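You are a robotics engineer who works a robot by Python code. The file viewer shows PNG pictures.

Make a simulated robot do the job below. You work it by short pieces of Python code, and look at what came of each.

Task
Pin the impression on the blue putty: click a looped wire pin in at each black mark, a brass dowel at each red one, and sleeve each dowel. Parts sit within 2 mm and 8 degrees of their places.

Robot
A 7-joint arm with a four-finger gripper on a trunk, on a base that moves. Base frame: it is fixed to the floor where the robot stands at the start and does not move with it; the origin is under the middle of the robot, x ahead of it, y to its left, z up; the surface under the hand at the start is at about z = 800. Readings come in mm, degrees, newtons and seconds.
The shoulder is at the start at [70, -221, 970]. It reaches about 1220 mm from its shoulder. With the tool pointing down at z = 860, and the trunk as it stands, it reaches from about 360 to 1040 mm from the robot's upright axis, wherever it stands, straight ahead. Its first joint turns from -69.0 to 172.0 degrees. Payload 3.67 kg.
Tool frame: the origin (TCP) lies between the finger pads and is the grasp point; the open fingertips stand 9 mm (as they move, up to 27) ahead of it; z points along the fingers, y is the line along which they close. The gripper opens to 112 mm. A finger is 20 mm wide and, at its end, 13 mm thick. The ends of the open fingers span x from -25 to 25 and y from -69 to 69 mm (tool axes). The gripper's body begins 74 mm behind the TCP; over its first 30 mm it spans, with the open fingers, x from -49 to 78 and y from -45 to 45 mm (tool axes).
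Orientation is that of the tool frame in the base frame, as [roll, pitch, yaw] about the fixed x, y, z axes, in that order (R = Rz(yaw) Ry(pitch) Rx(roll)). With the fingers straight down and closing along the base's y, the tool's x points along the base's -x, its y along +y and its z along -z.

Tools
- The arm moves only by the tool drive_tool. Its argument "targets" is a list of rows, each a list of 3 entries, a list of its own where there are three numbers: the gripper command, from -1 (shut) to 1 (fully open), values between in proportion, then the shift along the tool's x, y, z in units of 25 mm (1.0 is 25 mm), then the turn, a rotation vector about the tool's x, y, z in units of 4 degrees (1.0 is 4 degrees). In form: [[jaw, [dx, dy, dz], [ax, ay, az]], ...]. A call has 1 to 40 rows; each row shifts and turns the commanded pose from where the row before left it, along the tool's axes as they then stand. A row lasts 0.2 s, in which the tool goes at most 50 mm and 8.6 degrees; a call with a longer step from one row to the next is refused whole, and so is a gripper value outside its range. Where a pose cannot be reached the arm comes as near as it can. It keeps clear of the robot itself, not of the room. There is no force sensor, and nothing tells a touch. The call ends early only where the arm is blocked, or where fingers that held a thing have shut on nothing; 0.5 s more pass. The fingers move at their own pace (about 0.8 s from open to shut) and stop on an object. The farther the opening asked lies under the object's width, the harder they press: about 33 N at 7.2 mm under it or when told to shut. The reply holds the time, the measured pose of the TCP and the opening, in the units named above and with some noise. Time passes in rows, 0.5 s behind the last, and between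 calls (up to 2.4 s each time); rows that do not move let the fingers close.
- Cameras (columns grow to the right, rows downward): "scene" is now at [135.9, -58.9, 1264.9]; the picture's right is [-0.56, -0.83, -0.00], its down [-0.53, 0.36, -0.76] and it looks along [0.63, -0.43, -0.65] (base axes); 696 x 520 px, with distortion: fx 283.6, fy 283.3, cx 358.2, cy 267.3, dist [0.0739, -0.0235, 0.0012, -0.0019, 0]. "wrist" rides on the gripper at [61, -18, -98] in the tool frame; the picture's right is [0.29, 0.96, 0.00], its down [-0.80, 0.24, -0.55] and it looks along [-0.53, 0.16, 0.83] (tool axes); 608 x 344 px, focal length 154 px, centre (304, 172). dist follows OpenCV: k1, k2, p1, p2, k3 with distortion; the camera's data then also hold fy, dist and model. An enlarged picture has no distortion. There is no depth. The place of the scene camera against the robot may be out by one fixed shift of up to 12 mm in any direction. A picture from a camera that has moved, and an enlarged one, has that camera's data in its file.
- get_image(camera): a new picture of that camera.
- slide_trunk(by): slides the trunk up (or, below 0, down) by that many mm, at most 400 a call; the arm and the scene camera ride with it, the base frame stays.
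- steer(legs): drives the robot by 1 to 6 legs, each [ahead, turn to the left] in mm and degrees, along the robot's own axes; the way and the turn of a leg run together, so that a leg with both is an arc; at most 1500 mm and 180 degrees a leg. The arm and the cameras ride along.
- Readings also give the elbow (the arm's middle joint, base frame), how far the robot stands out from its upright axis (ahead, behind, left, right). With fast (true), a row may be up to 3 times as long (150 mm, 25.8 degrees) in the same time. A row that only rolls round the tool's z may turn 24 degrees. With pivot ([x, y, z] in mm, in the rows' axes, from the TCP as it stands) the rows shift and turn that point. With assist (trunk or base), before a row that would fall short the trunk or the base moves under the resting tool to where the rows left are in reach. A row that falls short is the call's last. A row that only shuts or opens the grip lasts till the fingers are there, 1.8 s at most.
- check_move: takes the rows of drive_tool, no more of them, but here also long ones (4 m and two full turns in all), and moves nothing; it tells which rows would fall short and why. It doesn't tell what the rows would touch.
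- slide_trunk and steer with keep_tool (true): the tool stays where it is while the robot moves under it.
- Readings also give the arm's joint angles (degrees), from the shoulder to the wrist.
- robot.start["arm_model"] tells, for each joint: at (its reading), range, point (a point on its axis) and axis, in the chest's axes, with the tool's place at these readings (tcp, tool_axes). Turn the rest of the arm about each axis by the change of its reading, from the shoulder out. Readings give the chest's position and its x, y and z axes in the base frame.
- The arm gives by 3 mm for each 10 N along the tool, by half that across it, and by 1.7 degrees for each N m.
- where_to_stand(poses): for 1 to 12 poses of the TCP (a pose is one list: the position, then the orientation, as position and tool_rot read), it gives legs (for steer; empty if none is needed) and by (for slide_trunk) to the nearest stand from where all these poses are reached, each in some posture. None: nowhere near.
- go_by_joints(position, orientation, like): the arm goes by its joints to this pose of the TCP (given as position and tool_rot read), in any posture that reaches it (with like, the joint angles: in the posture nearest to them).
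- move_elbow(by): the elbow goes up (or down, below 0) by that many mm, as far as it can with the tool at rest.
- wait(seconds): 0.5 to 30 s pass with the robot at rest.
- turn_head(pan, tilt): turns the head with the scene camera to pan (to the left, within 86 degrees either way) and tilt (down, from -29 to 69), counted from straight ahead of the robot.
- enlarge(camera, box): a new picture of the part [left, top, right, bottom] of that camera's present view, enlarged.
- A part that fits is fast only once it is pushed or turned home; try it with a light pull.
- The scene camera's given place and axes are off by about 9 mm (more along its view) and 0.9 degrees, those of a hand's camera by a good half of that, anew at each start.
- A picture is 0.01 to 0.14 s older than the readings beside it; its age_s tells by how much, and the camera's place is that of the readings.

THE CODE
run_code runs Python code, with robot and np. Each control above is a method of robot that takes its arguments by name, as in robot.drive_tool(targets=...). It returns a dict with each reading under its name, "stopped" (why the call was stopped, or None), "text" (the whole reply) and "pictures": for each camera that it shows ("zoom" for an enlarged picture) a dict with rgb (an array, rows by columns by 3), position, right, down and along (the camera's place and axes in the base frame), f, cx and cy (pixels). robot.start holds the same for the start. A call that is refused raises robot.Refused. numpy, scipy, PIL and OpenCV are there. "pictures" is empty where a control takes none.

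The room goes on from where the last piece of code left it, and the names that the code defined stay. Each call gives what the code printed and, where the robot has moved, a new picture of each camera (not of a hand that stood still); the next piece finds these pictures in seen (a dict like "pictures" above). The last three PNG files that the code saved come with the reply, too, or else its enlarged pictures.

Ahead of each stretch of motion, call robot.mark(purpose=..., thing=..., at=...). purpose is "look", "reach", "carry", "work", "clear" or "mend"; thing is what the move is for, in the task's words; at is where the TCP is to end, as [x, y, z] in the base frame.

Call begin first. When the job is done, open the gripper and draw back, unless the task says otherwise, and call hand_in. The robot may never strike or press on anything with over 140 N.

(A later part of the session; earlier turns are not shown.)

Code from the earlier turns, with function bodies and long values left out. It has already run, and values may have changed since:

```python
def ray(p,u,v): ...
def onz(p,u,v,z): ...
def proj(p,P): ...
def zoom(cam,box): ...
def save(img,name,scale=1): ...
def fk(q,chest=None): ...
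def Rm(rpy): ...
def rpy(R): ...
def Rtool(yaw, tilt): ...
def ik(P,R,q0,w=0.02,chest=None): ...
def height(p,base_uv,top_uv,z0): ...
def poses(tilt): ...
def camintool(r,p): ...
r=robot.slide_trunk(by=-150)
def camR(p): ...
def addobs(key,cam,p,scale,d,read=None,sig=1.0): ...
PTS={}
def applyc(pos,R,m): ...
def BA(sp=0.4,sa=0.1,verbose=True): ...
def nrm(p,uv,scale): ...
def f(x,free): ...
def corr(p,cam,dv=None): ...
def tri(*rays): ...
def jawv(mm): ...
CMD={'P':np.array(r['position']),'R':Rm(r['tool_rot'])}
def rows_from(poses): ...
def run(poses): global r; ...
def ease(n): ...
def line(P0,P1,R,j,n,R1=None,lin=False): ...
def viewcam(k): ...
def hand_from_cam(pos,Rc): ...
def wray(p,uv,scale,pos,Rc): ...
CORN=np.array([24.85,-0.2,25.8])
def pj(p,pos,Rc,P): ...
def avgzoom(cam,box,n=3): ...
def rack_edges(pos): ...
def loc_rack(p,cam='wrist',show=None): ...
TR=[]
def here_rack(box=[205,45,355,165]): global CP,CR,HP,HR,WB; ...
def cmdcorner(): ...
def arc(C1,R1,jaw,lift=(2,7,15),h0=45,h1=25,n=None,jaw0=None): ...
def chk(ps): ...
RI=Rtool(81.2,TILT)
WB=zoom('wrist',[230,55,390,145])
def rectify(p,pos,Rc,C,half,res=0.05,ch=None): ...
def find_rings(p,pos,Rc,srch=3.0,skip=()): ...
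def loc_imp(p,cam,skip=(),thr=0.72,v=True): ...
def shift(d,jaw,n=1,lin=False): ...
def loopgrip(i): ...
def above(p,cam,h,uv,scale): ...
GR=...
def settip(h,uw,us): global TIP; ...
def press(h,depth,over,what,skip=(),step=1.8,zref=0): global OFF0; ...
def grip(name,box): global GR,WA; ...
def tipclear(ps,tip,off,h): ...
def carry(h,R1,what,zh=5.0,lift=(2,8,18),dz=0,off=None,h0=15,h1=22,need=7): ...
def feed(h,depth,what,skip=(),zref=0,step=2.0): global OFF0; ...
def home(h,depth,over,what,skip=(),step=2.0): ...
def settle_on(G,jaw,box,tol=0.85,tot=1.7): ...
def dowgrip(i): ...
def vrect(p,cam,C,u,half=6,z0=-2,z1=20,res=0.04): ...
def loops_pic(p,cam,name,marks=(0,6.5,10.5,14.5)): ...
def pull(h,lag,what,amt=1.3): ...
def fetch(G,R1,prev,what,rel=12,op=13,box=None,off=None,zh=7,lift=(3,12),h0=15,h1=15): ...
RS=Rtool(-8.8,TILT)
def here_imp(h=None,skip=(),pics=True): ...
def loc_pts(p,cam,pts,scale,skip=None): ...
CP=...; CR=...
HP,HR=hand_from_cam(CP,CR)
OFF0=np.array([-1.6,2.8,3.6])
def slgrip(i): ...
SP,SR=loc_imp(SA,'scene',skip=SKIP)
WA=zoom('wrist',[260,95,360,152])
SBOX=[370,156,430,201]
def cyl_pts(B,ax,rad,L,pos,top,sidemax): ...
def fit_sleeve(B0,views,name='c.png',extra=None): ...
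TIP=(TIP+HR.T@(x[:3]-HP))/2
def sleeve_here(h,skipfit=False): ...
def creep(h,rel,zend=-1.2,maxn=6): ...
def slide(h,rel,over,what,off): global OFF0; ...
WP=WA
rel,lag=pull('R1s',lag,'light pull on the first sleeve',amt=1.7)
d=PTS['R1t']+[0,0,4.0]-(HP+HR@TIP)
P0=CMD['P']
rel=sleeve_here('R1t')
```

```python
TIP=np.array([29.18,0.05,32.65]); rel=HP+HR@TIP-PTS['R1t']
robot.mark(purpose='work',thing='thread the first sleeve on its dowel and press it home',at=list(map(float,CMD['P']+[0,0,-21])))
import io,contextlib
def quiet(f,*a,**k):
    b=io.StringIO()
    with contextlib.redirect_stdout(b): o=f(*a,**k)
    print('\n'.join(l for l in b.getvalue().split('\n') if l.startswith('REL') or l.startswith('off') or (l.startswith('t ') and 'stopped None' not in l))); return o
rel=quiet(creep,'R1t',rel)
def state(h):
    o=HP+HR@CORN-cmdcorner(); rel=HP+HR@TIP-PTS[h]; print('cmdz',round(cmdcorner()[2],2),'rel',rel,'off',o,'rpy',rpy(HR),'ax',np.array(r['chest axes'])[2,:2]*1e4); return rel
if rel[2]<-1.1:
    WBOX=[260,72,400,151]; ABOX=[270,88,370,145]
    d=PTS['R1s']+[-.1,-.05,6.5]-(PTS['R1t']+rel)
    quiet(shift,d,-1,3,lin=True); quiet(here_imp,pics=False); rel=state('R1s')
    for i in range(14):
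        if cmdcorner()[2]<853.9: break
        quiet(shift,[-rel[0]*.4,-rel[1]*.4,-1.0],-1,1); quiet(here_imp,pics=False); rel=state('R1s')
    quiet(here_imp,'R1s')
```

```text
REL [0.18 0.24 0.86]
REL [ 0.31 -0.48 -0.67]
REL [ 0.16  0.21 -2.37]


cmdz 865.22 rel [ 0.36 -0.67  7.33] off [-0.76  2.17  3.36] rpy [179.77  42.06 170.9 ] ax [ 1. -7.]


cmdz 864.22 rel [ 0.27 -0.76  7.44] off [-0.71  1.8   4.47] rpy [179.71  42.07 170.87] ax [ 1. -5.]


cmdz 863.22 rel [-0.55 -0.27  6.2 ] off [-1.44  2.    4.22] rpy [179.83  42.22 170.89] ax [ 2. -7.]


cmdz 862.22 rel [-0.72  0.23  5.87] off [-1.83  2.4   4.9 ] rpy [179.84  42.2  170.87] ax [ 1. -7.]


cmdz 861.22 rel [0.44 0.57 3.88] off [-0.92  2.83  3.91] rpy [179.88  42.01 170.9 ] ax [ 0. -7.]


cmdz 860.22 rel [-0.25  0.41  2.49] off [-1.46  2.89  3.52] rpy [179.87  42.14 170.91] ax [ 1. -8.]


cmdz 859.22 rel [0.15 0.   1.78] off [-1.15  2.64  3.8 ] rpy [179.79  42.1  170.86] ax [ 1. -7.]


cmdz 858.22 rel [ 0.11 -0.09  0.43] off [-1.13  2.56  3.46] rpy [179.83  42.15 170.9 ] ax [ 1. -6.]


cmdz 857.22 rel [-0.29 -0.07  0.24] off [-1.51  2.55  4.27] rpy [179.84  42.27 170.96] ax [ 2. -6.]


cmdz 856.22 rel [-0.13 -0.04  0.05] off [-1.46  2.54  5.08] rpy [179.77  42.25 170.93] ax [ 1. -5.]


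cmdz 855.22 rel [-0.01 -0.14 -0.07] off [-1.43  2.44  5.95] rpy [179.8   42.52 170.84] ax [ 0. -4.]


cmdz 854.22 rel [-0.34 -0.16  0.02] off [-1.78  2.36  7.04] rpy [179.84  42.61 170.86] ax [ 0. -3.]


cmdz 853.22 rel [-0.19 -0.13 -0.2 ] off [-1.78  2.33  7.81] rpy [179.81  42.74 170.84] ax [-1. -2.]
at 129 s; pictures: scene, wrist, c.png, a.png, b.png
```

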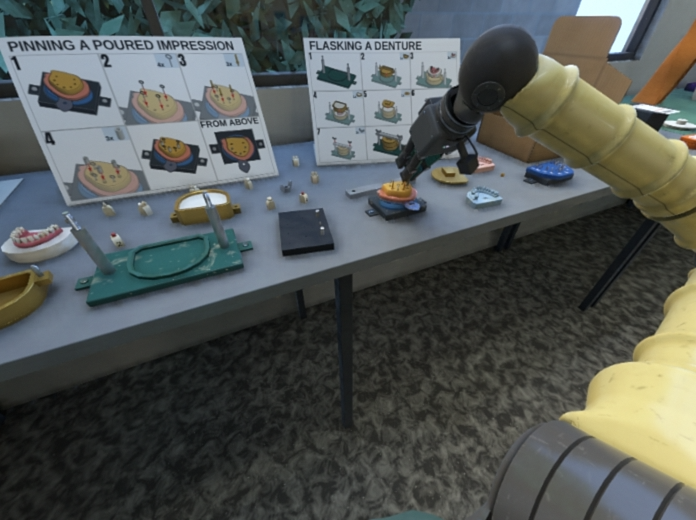

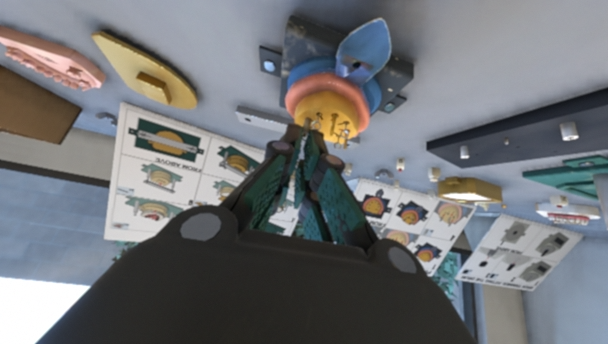

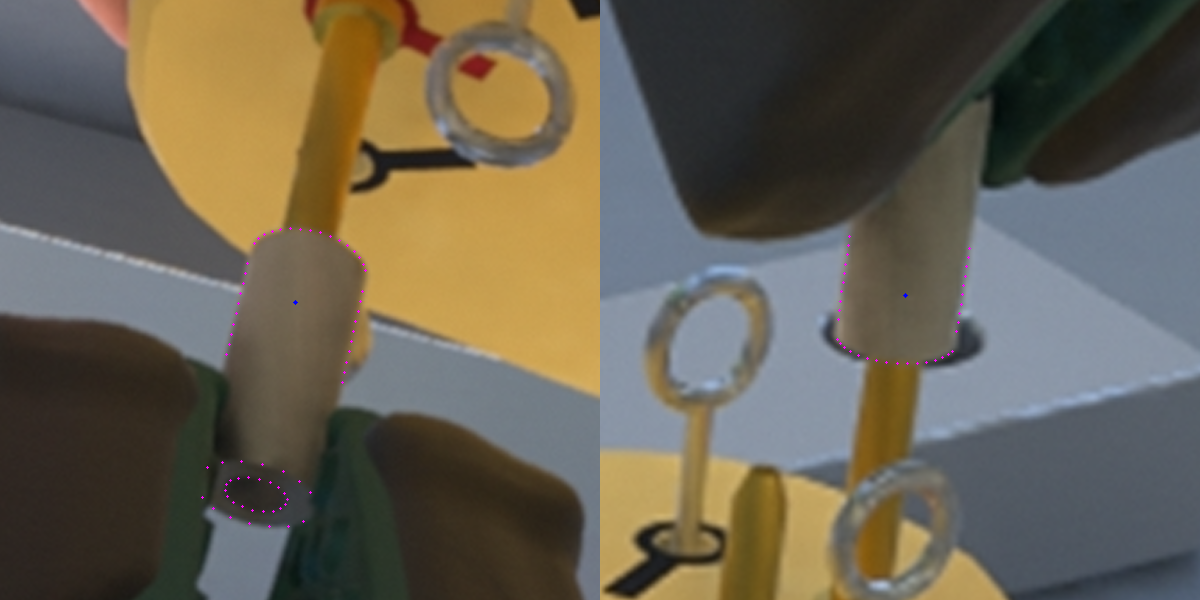

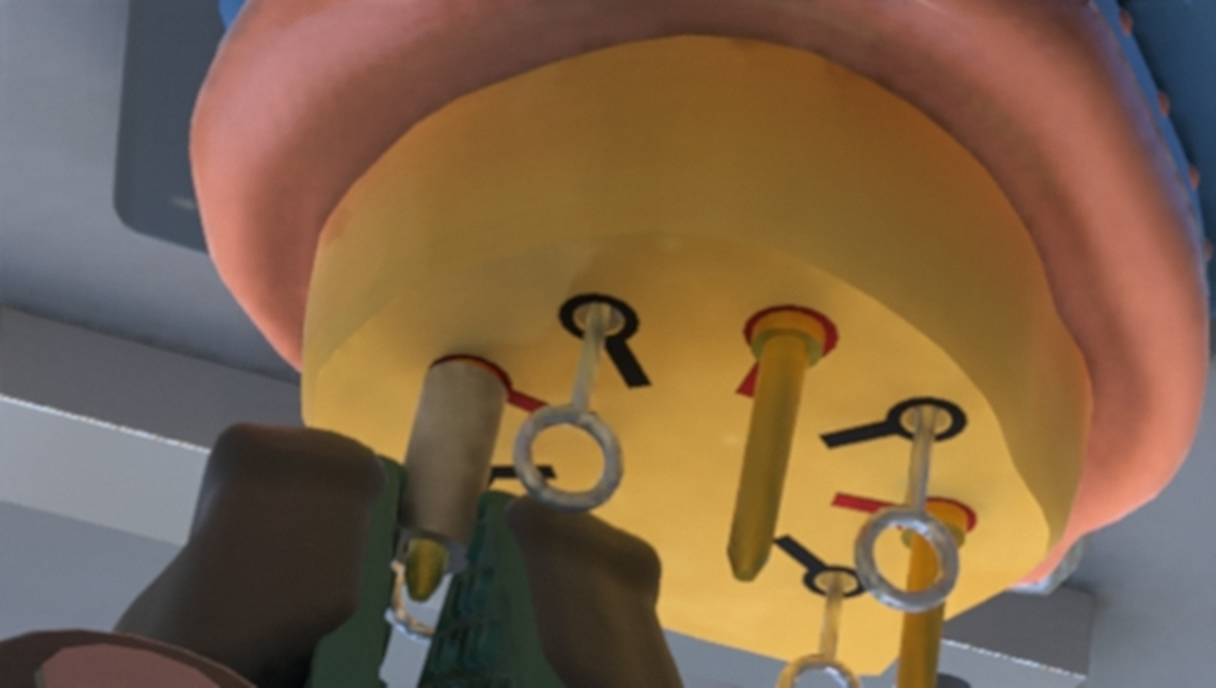

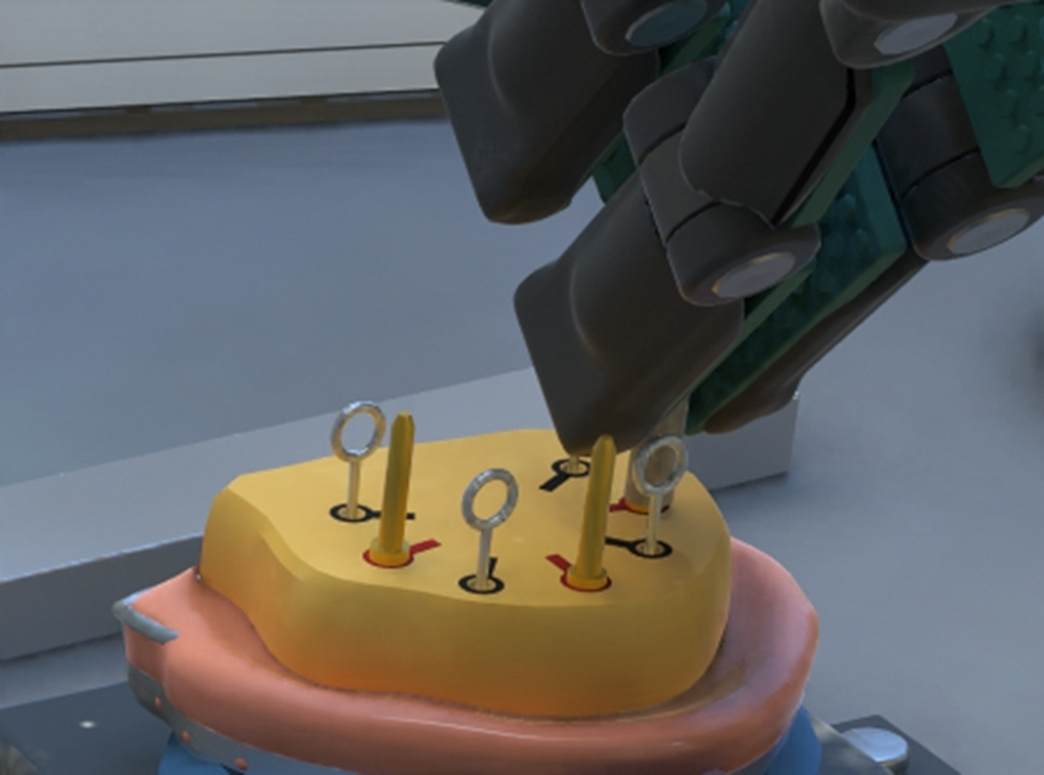

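```python
robot.mark(purpose='clear',thing='first sleeve',at=list(map(float,CMD['P']+[0,0,3.2])))
quiet(shift,[-.3,-.1,3.2],-1,2); quiet(here_imp,pics=False); state('R1s')
RBOX=[250,0,500,150]
fetch(slgrip(3),RS,'first sleeve','second sleeve',rel=13,op=17,box=RBOX,lift=(4,17),off=np.array([-1.2,2.4,3.4]),zh=8,h1=25)
SA=zoom('scene',SBOX); save(SA,'c.png',1.5)
if np.linalg.norm((HP+HR@CORN-slgrip(3))[:2])<3 and settle_on(slgrip(3),jawv(17),RBOX,tol=0.9,tot=1.5): grip('s3',RBOX)
WA=zoom('wrist',[260,95,360,152]); save(WB,'a.png',2); save(WA,'b.png',2)
```

```text
cmdz 856.42 rel [-0.18 -0.16 -0.23] off [-1.44  2.37  4.59] rpy [179.63  42.51 170.77] ax [ 2. -5.]
t 130.6 stopped None pos [552.4, -465.7, 892.4] rot [179.9, 42.0, 170.6] open 12.9
 read-cmd [-2.28  1.39  0.18] [ 0.07 -0.01 -0.53] cam in read [ 60.51 -18.14 -98.11] cam in cmd [ 62.36 -16.12 -99.98]
 q [152.0, 90.3, 63.3, 133.1, -98.9, -89.6, 50.1] elbow [98.6, -742.6, 838.4] chest [-0.3, -1.1, 820.3]
["joints allow a turn about the tool's z of: [120.0, -220.0]"]
  wrist fit [ 0.64  0.58 -0.46  0.   -0.01  0.07] {'B1': 0.37, 'B2': 0.9, 'B3': 0.91, 'B4': 0.82} rms 0.36
 corner [ 550.55 -464.37  860.17] corner-cmdcorner [-2.91  2.74  3.75] rpy [179.73  42.17 170.77]
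 hand sprang by [-1.46  0.37 -0.85]
11 max 37.469102095006726 1.2391562498275829e-15 every row is in reach
t 133.3 stopped None pos [602.2, -275.8, 863.8] rot [179.8, 42.0, 170.7] open 17.0
 read-cmd [-0.26  1.13  0.08] [ 0.15 -0.02 -0.37] cam in read [ 60.76 -17.92 -97.42] cam in cmd [ 61.14 -16.23 -97.81]
 q [141.8, 65.2, 63.8, 136.5, -101.4, -81.0, 78.8] elbow [237.7, -679.7, 1004.2] chest [0.2, -1.1, 819.7]
["joints allow a turn about the tool's z of: [90.0, -250.0]"]
 rack fit [ 1.45  0.8  -0.87 -0.17  0.06 -0.01] inl 149 / 154 med 0.01
 corner [ 600.28 -273.58  831.05] corner-cmdcorner [-0.96  3.36  3.13] rpy [179.7   42.17 170.87]
 at hover [0.24 0.96 7.73]
t 134.1 stopped None pos [601.5, -277.2, 856.5] rot [179.8, 42.0, 170.7] open 17.0
 read-cmd [-0.72  0.68  0.51] [ 0.15 -0.02 -0.37] cam in read [ 61.81 -16.99 -98.91] cam in cmd [ 62.18 -15.8  -99.87]
 q [141.5, 65.6, 63.3, 137.1, -102.2, -80.8, 79.2] elbow [236.4, -686.3, 1002.4] chest [0.3, -1.1, 819.7]
["joints allow a turn about the tool's z of: [90.0, -250.0]"]
 rack fit [ 0.51  0.48  0.04 -0.12  0.04 -0.  ] inl 111 / 111 med 0.01
 corner [ 598.9  -274.79  823.9 ] corner-cmdcorner [-2.1   3.1   3.71] rpy [179.6   42.22 170.75]
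 err [ 1.14  0.25 -0.58] lat 0.42
t 134.7 stopped None pos [601.6, -277.4, 856.4] rot [179.7, 42.0, 170.6] open 6.0
 read-cmd [-0.62  0.48  0.41] [ 0.22 -0.04 -0.4 ] cam in read [ 61.85 -17.02 -98.84] cam in cmd [ 62.22 -15.98 -99.63]
 q [141.5, 65.6, 63.3, 137.1, -102.2, -80.7, 79.2] elbow [236.4, -686.3, 1002.4] chest [0.2, -1.0, 819.7]
["joints allow a turn about the tool's z of: [90.0, -250.0]"]
 rack fit [ 0.59  0.48  0.02 -0.14  0.03 -0.01] inl 86 / 88 med 0.01
 corner [ 598.99 -274.84  823.73] corner-cmdcorner [-2.01  3.05  3.54] rpy [179.54  42.23 170.72]
{'base': array([29.03,  0.22, 31.88]), 'down': array([ 0.67, -0.01,  0.74])}
at 135 s; pictures: scene, wrist, c.png, a.png, b.png
```

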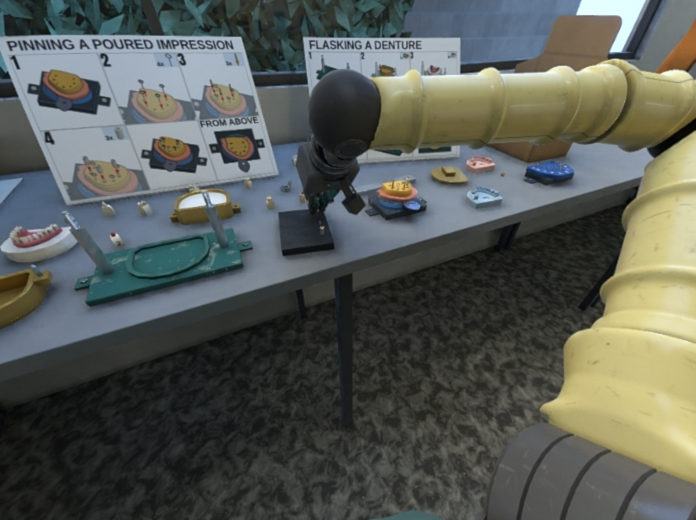

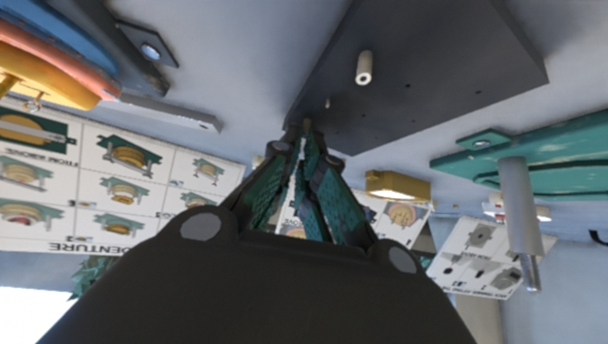

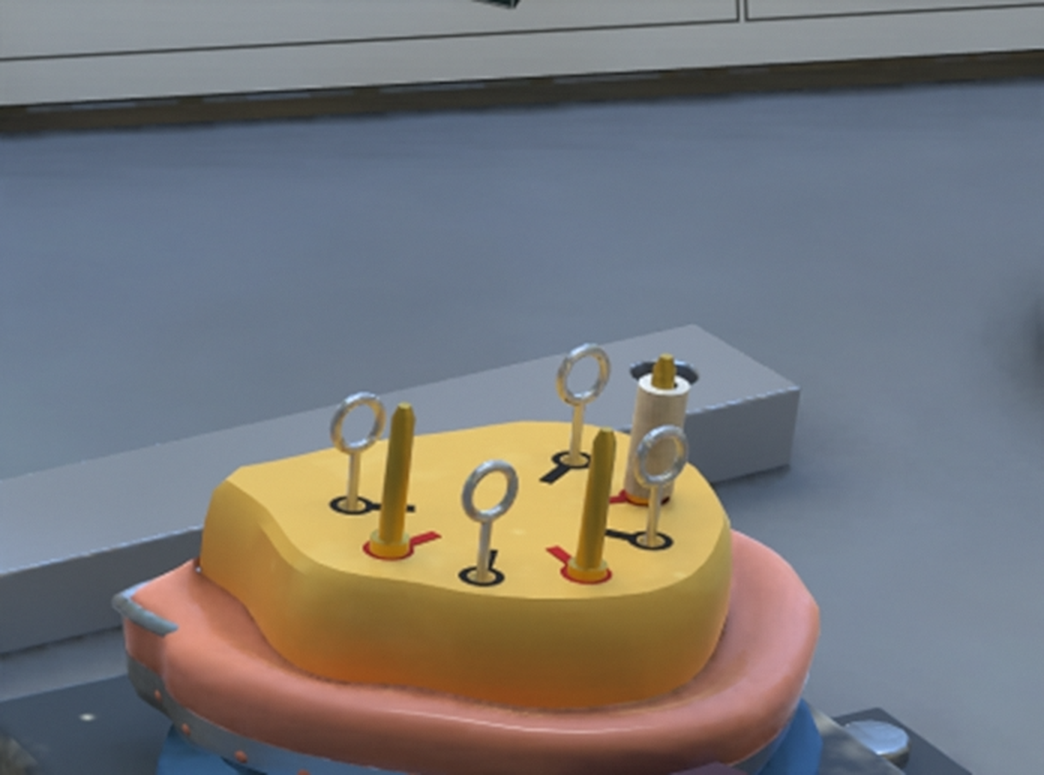

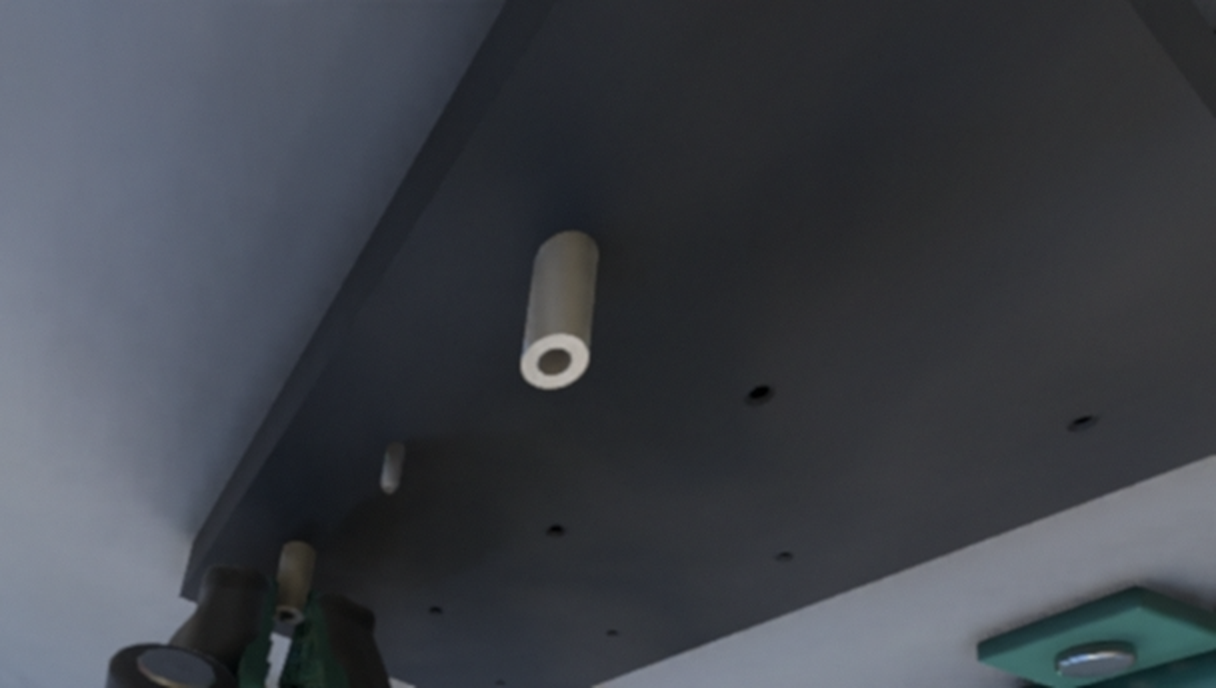

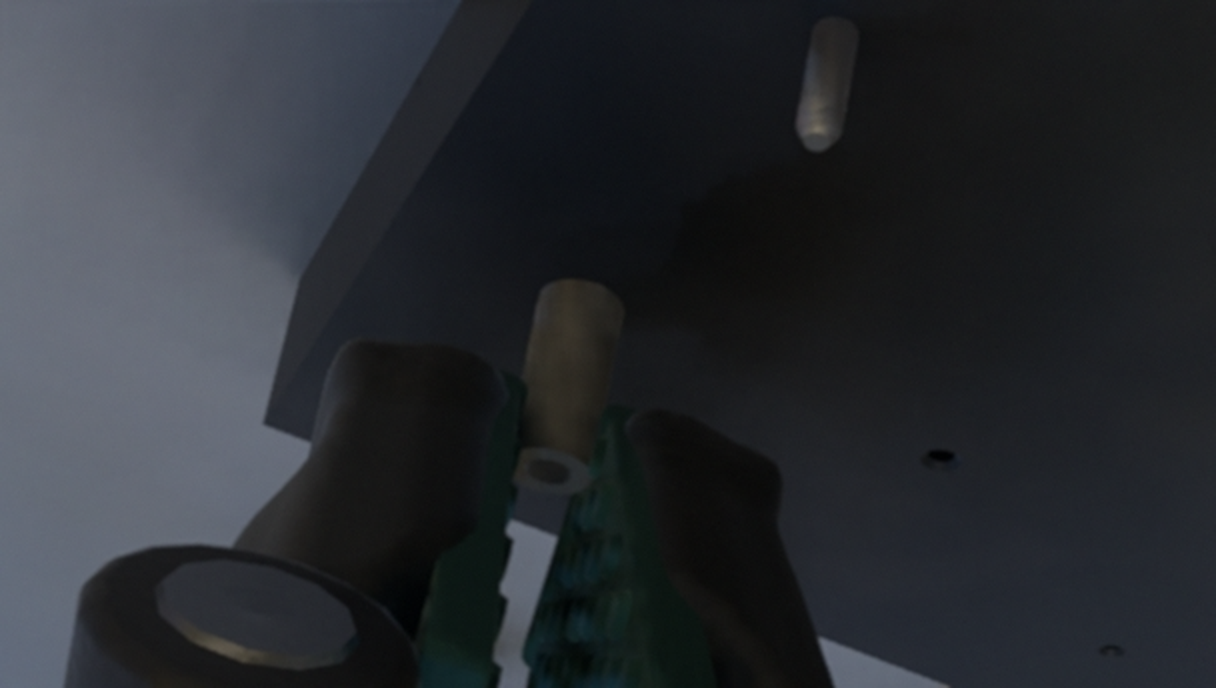

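```python
TIP=GR['base'].copy(); TIP[1]=-0.2; WBOX=[225,52,365,131]; ABOX=[250,80,350,137]
carry('R3',RS,'second sleeve to a dowel',zh=4.0,dz=18,h0=20,h1=20,need=8,off=np.array([-1.0,2.4,3.5])); here_imp('R3t'); save(WB,'a.png',2)
x=fit_sleeve(HP+HR@TIP,[(WA,(CP,CR),True,6),(SA,(SP,SR),False,5)],extra=PTS['R3t']); print(x[:3]-PTS['R3t'],HR.T@(x[:3]-HP)); save(WA,'a.png',2)
```

```text
h1 20 {'B4': 11.3, 'B3': 11.3, 'B2': 28.5, 'B1': 32.6, 'R2': 19.8, 'R1': 32.0}
10 max 40.150211820128 1.746940168401738e-15 every row is in reach
t 137.0 stopped None pos [559.7, -432.3, 913.0] rot [179.8, 42.0, 170.7] open 6.0
 read-cmd [-0.83 -0.95 -0.86] [ 0.15 -0.02 -0.37] cam in read [ 61.44 -16.63 -96.83] cam in cmd [ 62.62 -17.06 -96.68]
 q [152.4, 85.0, 63.5, 133.0, -96.7, -89.0, 54.9] elbow [120.7, -736.7, 882.8] chest [0.3, -1.0, 819.7]
["joints allow a turn about the tool's z of: [110.0, -220.0]"]
  wrist fit [ 0.65  0.95 -1.55 -0.   -0.02  0.09] {'B1': 0.59, 'B2': 0.9, 'B3': 0.9, 'B4': 0.78} rms 0.38
 corner [ 557.28 -429.42  879.8 ] corner-cmdcorner [-2.03  1.95  1.74] rpy [179.58  42.15 170.8 ]
 tip - hole [-0.25 -0.72  2.15]
 tip px wrist [702.32 487.21] scene [413.16 385.76]
 sleeve [ 558.28 -429.57  872.42] lean deg [-0.26  0.51] r,L [ 2.94 13.11] n [62, 31] med 0.19114342123727854
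[-0.23 -0.76  2.09] [29.05 -0.23 31.95]
at 137 s; pictures: scene, wrist, b.png, c.png, a.png
```

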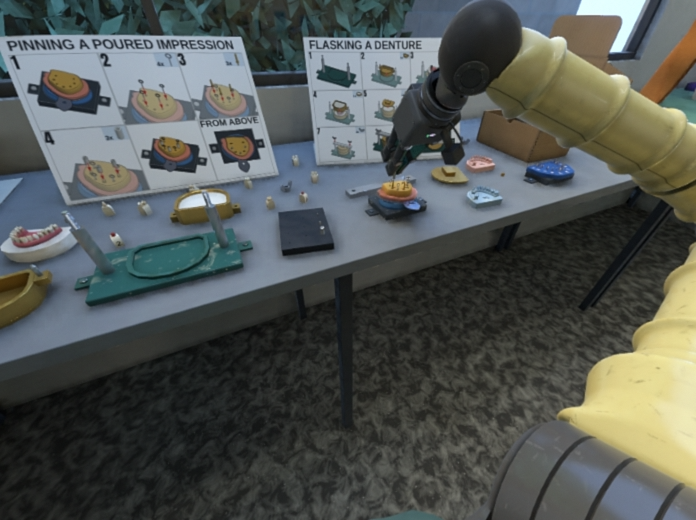

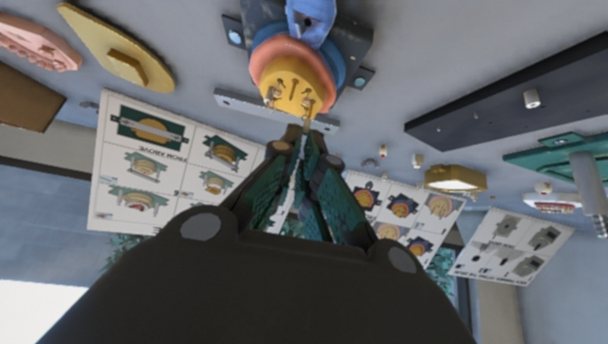

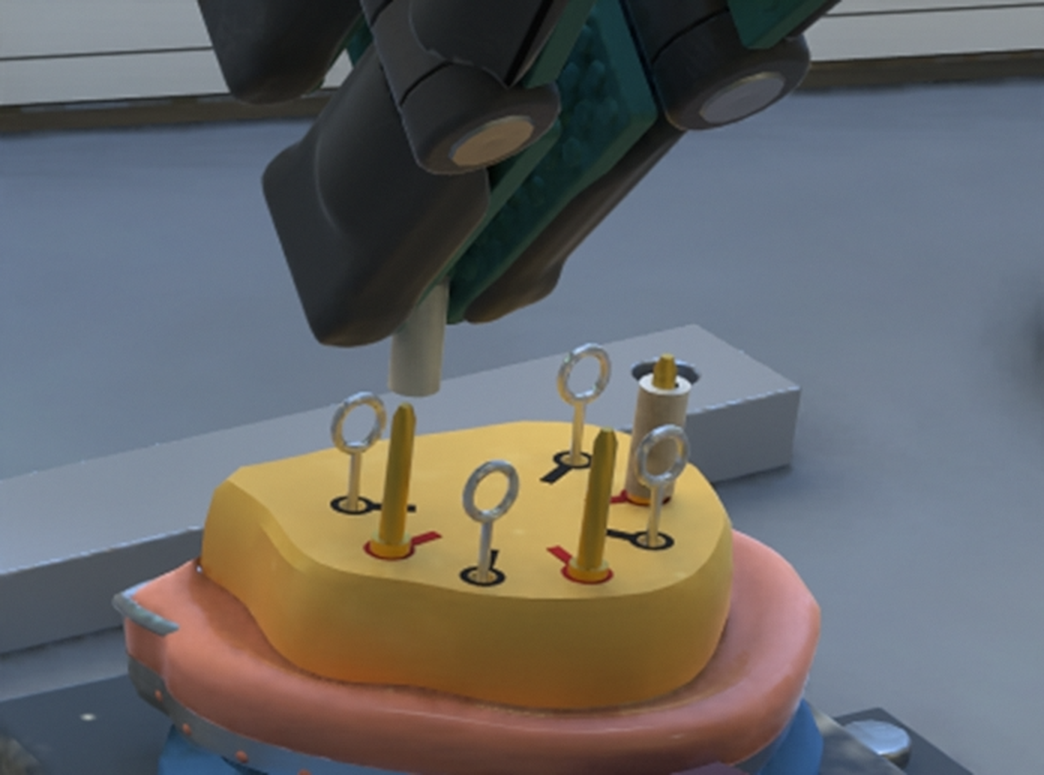

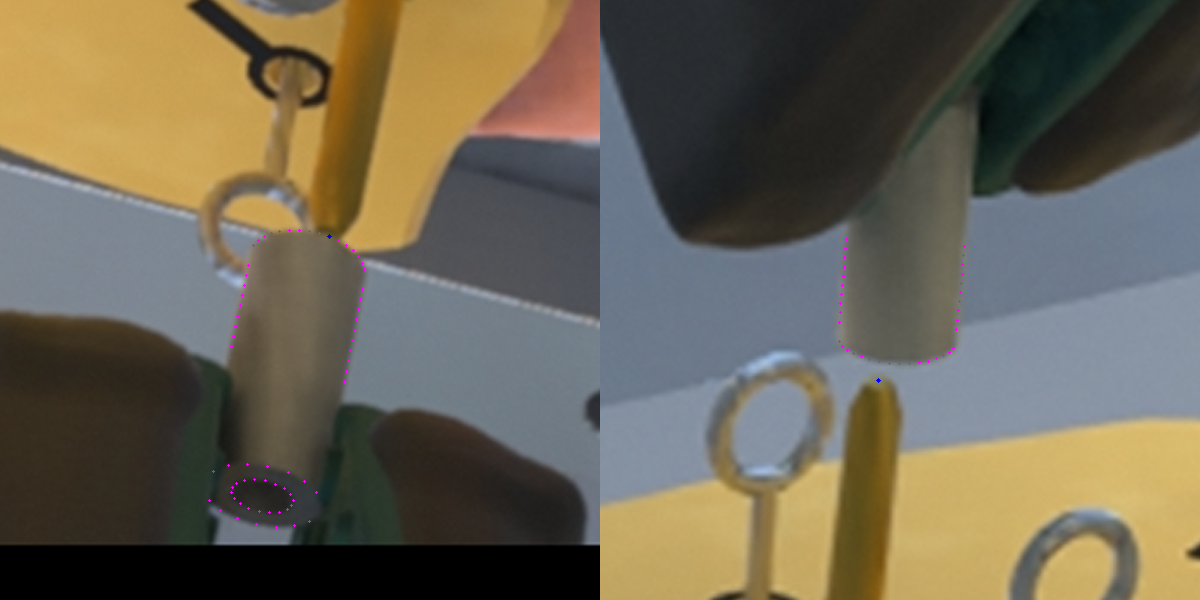

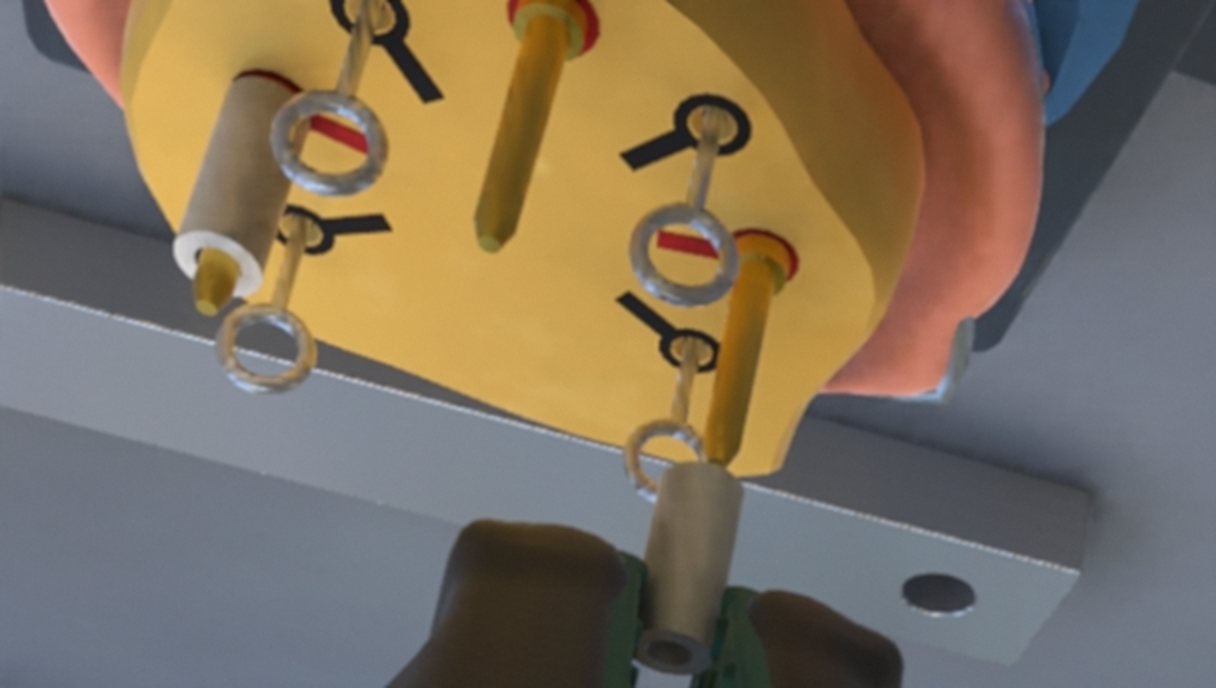

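```python
TIP=HR.T@(x[:3]-HP); rel=x[:3]-PTS['R3t']
robot.mark(purpose='work',thing='thread the second sleeve on its dowel',at=list(map(float,CMD['P']+[0,0,-4])))
rel=quiet(creep,'R3t',rel)
offs=np.array([t[1]+t[2]@CORN-t[0]-CMD['R']@CORN for t in TR[-3:]]); print(offs)
if rel[2]<-1.1:
    WBOX=[225,70,365,149]; ABOX=[250,88,350,145]
    rel,lag=slide('R3',rel,3.2,'slide the second sleeve down onto the collar',offs.mean(0))
```

```text
REL [-0.58 -0.11  1.65]
REL [0.16 0.2  1.15]
REL [ 0.35 -0.52 -0.35]
REL [ 0.36  0.13 -1.86]
[[-2.13  2.21  3.07]
 [-1.75  1.64  3.13]
 [-1.57  1.88  3.28]]
t 140.7 stopped None pos [559.4, -430.7, 893.8] rot [179.8, 42.1, 170.6] open 6.0
 read-cmd [-1.77  0.07  3.21] [ 0.13 -0.12 -0.47] cam in read [ 61.98 -16.37 -97.57] cam in cmd [  61.44  -15.75 -101.08]
 q [151.5, 86.1, 62.4, 134.4, -98.7, -87.9, 55.5] elbow [115.5, -739.0, 872.1] chest [-0.1, -0.9, 819.9]
["joints allow a turn about the tool's z of: [110.0, -220.0]"]
  wrist fit [-0.29  1.06  0.33 -0.02 -0.02  0.03] {'B1': 0.39, 'B2': 0.9, 'B3': 0.91, 'B4': -0.05} rms 0.18
 corner [ 558.15 -428.65  860.68] corner-cmdcorner [-1.8   2.13  5.88] rpy [179.8   42.32 170.77]
 tip - hole [ 0.14  0.19 -0.53]
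 tip px wrist [701.93 389.99] scene [386.66 543.55]
 sleeve [ 558.72 -428.77  852.85] lean deg [2.45 0.2 ] r,L [ 2.9  13.32] n [43, 28] med 0.17706039713994864
 by outline [-0.32  0.25 -0.98] in tool [29.69 -0.25 31.97]
REL [-0.09  0.22 -0.75] lag [0.02 0.22 2.72]
at 141 s; pictures: scene, wrist, a.png, b.png, c.png
```

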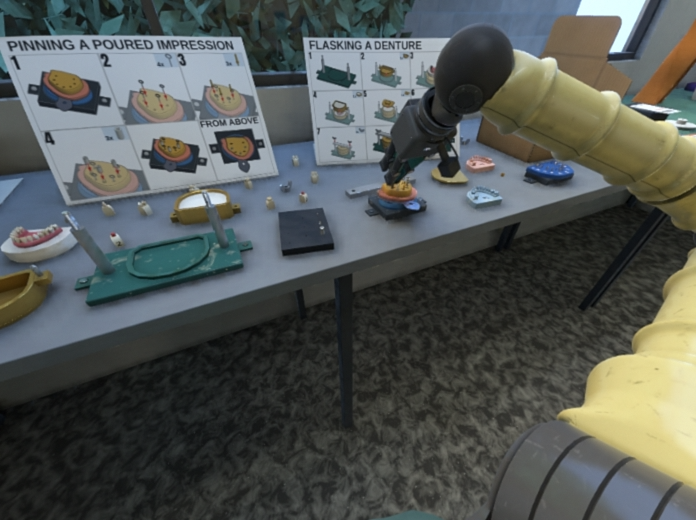

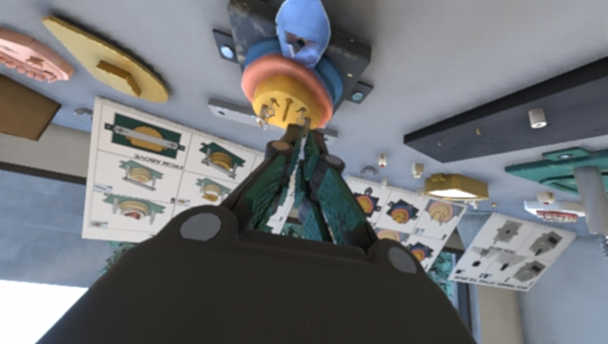

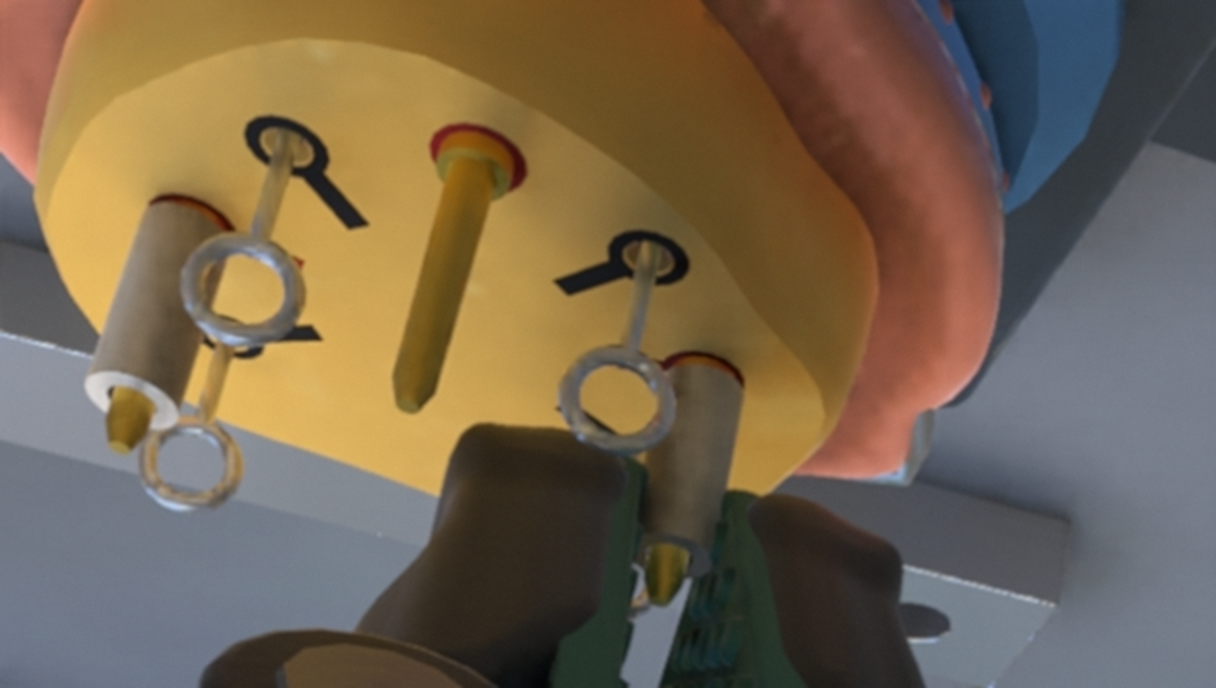

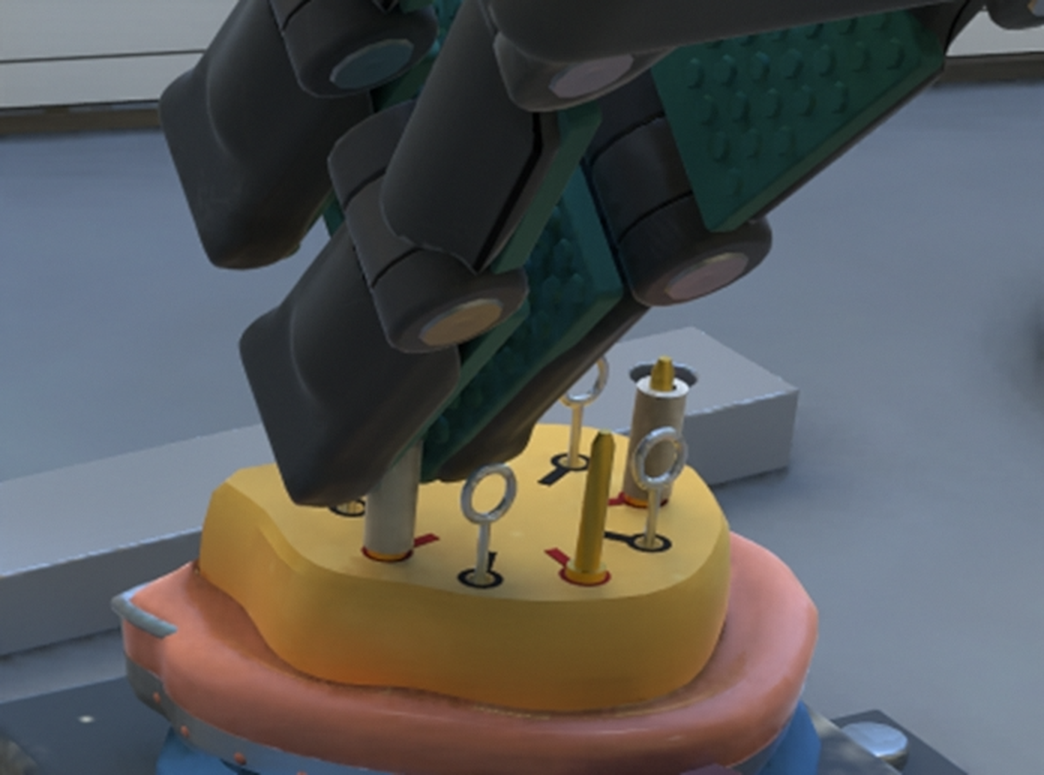

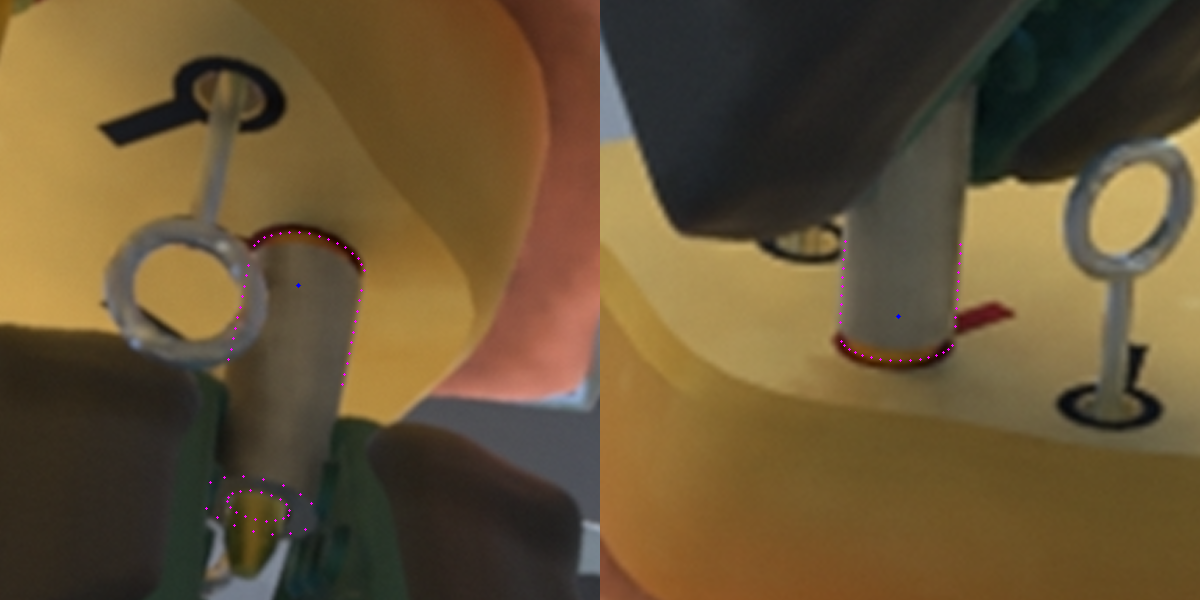

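```python
robot.mark(purpose='clear',thing='second sleeve',at=list(map(float,CMD['P']+[0,0,2])))
quiet(shift,[0,0,2.0],-1,1); quiet(here_imp,pics=False); state('R3s')
RBOX=[150,50,390,186]
fetch(slgrip(1)+[0,0,0.3],RI,'second sleeve','third sleeve',rel=13,op=17,box=RBOX,lift=(4,17),off=np.array([-1.5,1.5,3.0]),zh=8.5,h0=20,h1=25)
SA=zoom('scene',SBOX); save(SA,'c.png',1.5)
G=slgrip(1)+[0,0,0.3]
if np.linalg.norm((HP+HR@CORN-G)[:2])<3.2 and settle_on(G,jawv(17),RBOX,tol=0.9,tot=1.4): grip('s1',RBOX)
WA=zoom('wrist',[260,95,360,152]); save(WB,'a.png',2); save(WA,'b.png',2)
```

```text
cmdz 856.79 rel [ 0.    0.18 -0.49] off [-1.93  2.11  3.91] rpy [179.73  42.28 170.76] ax [ 0. -4.]
t 141.8 stopped None pos [559.5, -430.7, 891.3] rot [-179.9, 41.9, 171.0] open 13.0
 read-cmd [-1.67  0.07 -1.29] [-0.06  0.11 -0.27] cam in read [ 59.4  -16.17 -98.41] cam in cmd [ 61.37 -15.8  -98.73]
 q [151.5, 85.9, 62.3, 134.3, -98.6, -88.1, 55.3] elbow [116.8, -737.9, 872.4] chest [0.2, -1.1, 819.7]
["joints allow a turn about the tool's z of: [110.0, -220.0]"]
  wrist fit [-0.06  0.24 -0.36 -0.   -0.01  0.02] {'B1': 0.4, 'B2': 0.86, 'B3': 0.92, 'B4': 0.11} rms 0.21
 corner [ 558.57 -428.99  859.84] corner-cmdcorner [-1.39  1.79  3.04] rpy [-179.82   42.11  171.12]
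 hand sprang by [ 0.54 -0.32 -0.87]
18 max 18.191533670182373 6.666666666666685 every row is in reach
t 145.9 stopped None pos [541.3, -250.9, 865.7] rot [179.7, 42.1, -99.3] open 16.9
 read-cmd [-0.3   1.9   0.78] [ 0.13  0.2  -0.3 ] cam in read [ 60.63 -19.56 -98.29] cam in cmd [ 59.05 -18.52 -97.55]
 q [137.4, 77.4, 65.2, 125.4, -46.0, -66.8, -35.2] elbow [183.8, -721.9, 918.5] chest [-0.1, -0.2, 820.7]
["joints allow a turn about the tool's z of: [220.0, -140.0]"]
 rack fit [ 1.47 -0.02  0.84 -0.04  0.01  0.02] inl 206 / 208 med 0.0
 corner [ 540.92 -252.15  832.29] corner-cmdcorner [-0.69  1.86  3.17] rpy [179.67  42.21 -99.16]
 at hover [0.81 0.36 8.67]
t 146.8 stopped None pos [540.7, -253.4, 856.1] rot [179.7, 42.1, -99.3] open 16.9
 read-cmd [-0.09 -0.24 -0.16] [ 0.13  0.2  -0.3 ] cam in read [ 59.9  -17.32 -97.07] cam in cmd [ 60.47 -16.82 -97.03]
 q [137.1, 77.9, 64.7, 125.9, -46.6, -66.3, -35.4] elbow [177.5, -722.1, 914.5] chest [-0.1, -0.3, 820.7]
["joints allow a turn about the tool's z of: [220.0, -140.0]"]
 rack fit [-0.59  1.12  0.58 -0.11  0.1  -0.06] inl 203 / 206 med 0.01
 corner [ 540.27 -252.78  823.84] corner-cmdcorner [-0.53  1.6   3.38] rpy [179.71  42.21 -99.2 ]
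 err [-0.16  0.26 -0.22] lat 0.19
t 147.5 stopped None pos [540.5, -253.6, 855.8] rot [179.7, 42.1, -99.4] open 5.9
 read-cmd [-0.29 -0.44 -0.46] [ 0.13  0.2  -0.4 ] cam in read [ 59.8  -17.49 -96.98] cam in cmd [ 60.77 -16.63 -96.89]
 q [137.1, 77.9, 64.7, 126.0, -46.6, -66.2, -35.4] elbow [177.5, -722.1, 914.5] chest [-0.1, -0.3, 820.8]
["joints allow a turn about the tool's z of: [220.0, -140.0]"]
 rack fit [-0.52  1.08  0.63 -0.09  0.06 -0.07] inl 205 / 208 med 0.09
 corner [ 540.1  -252.84  823.48] corner-cmdcorner [-0.7   1.54  3.02] rpy [179.7   42.21 -99.26]
{'base': array([29.35, -0.19, 31.24]), 'down': array([ 0.67, -0.  ,  0.74])}
at 147 s; pictures: scene, wrist, c.png, a.png, b.png
```

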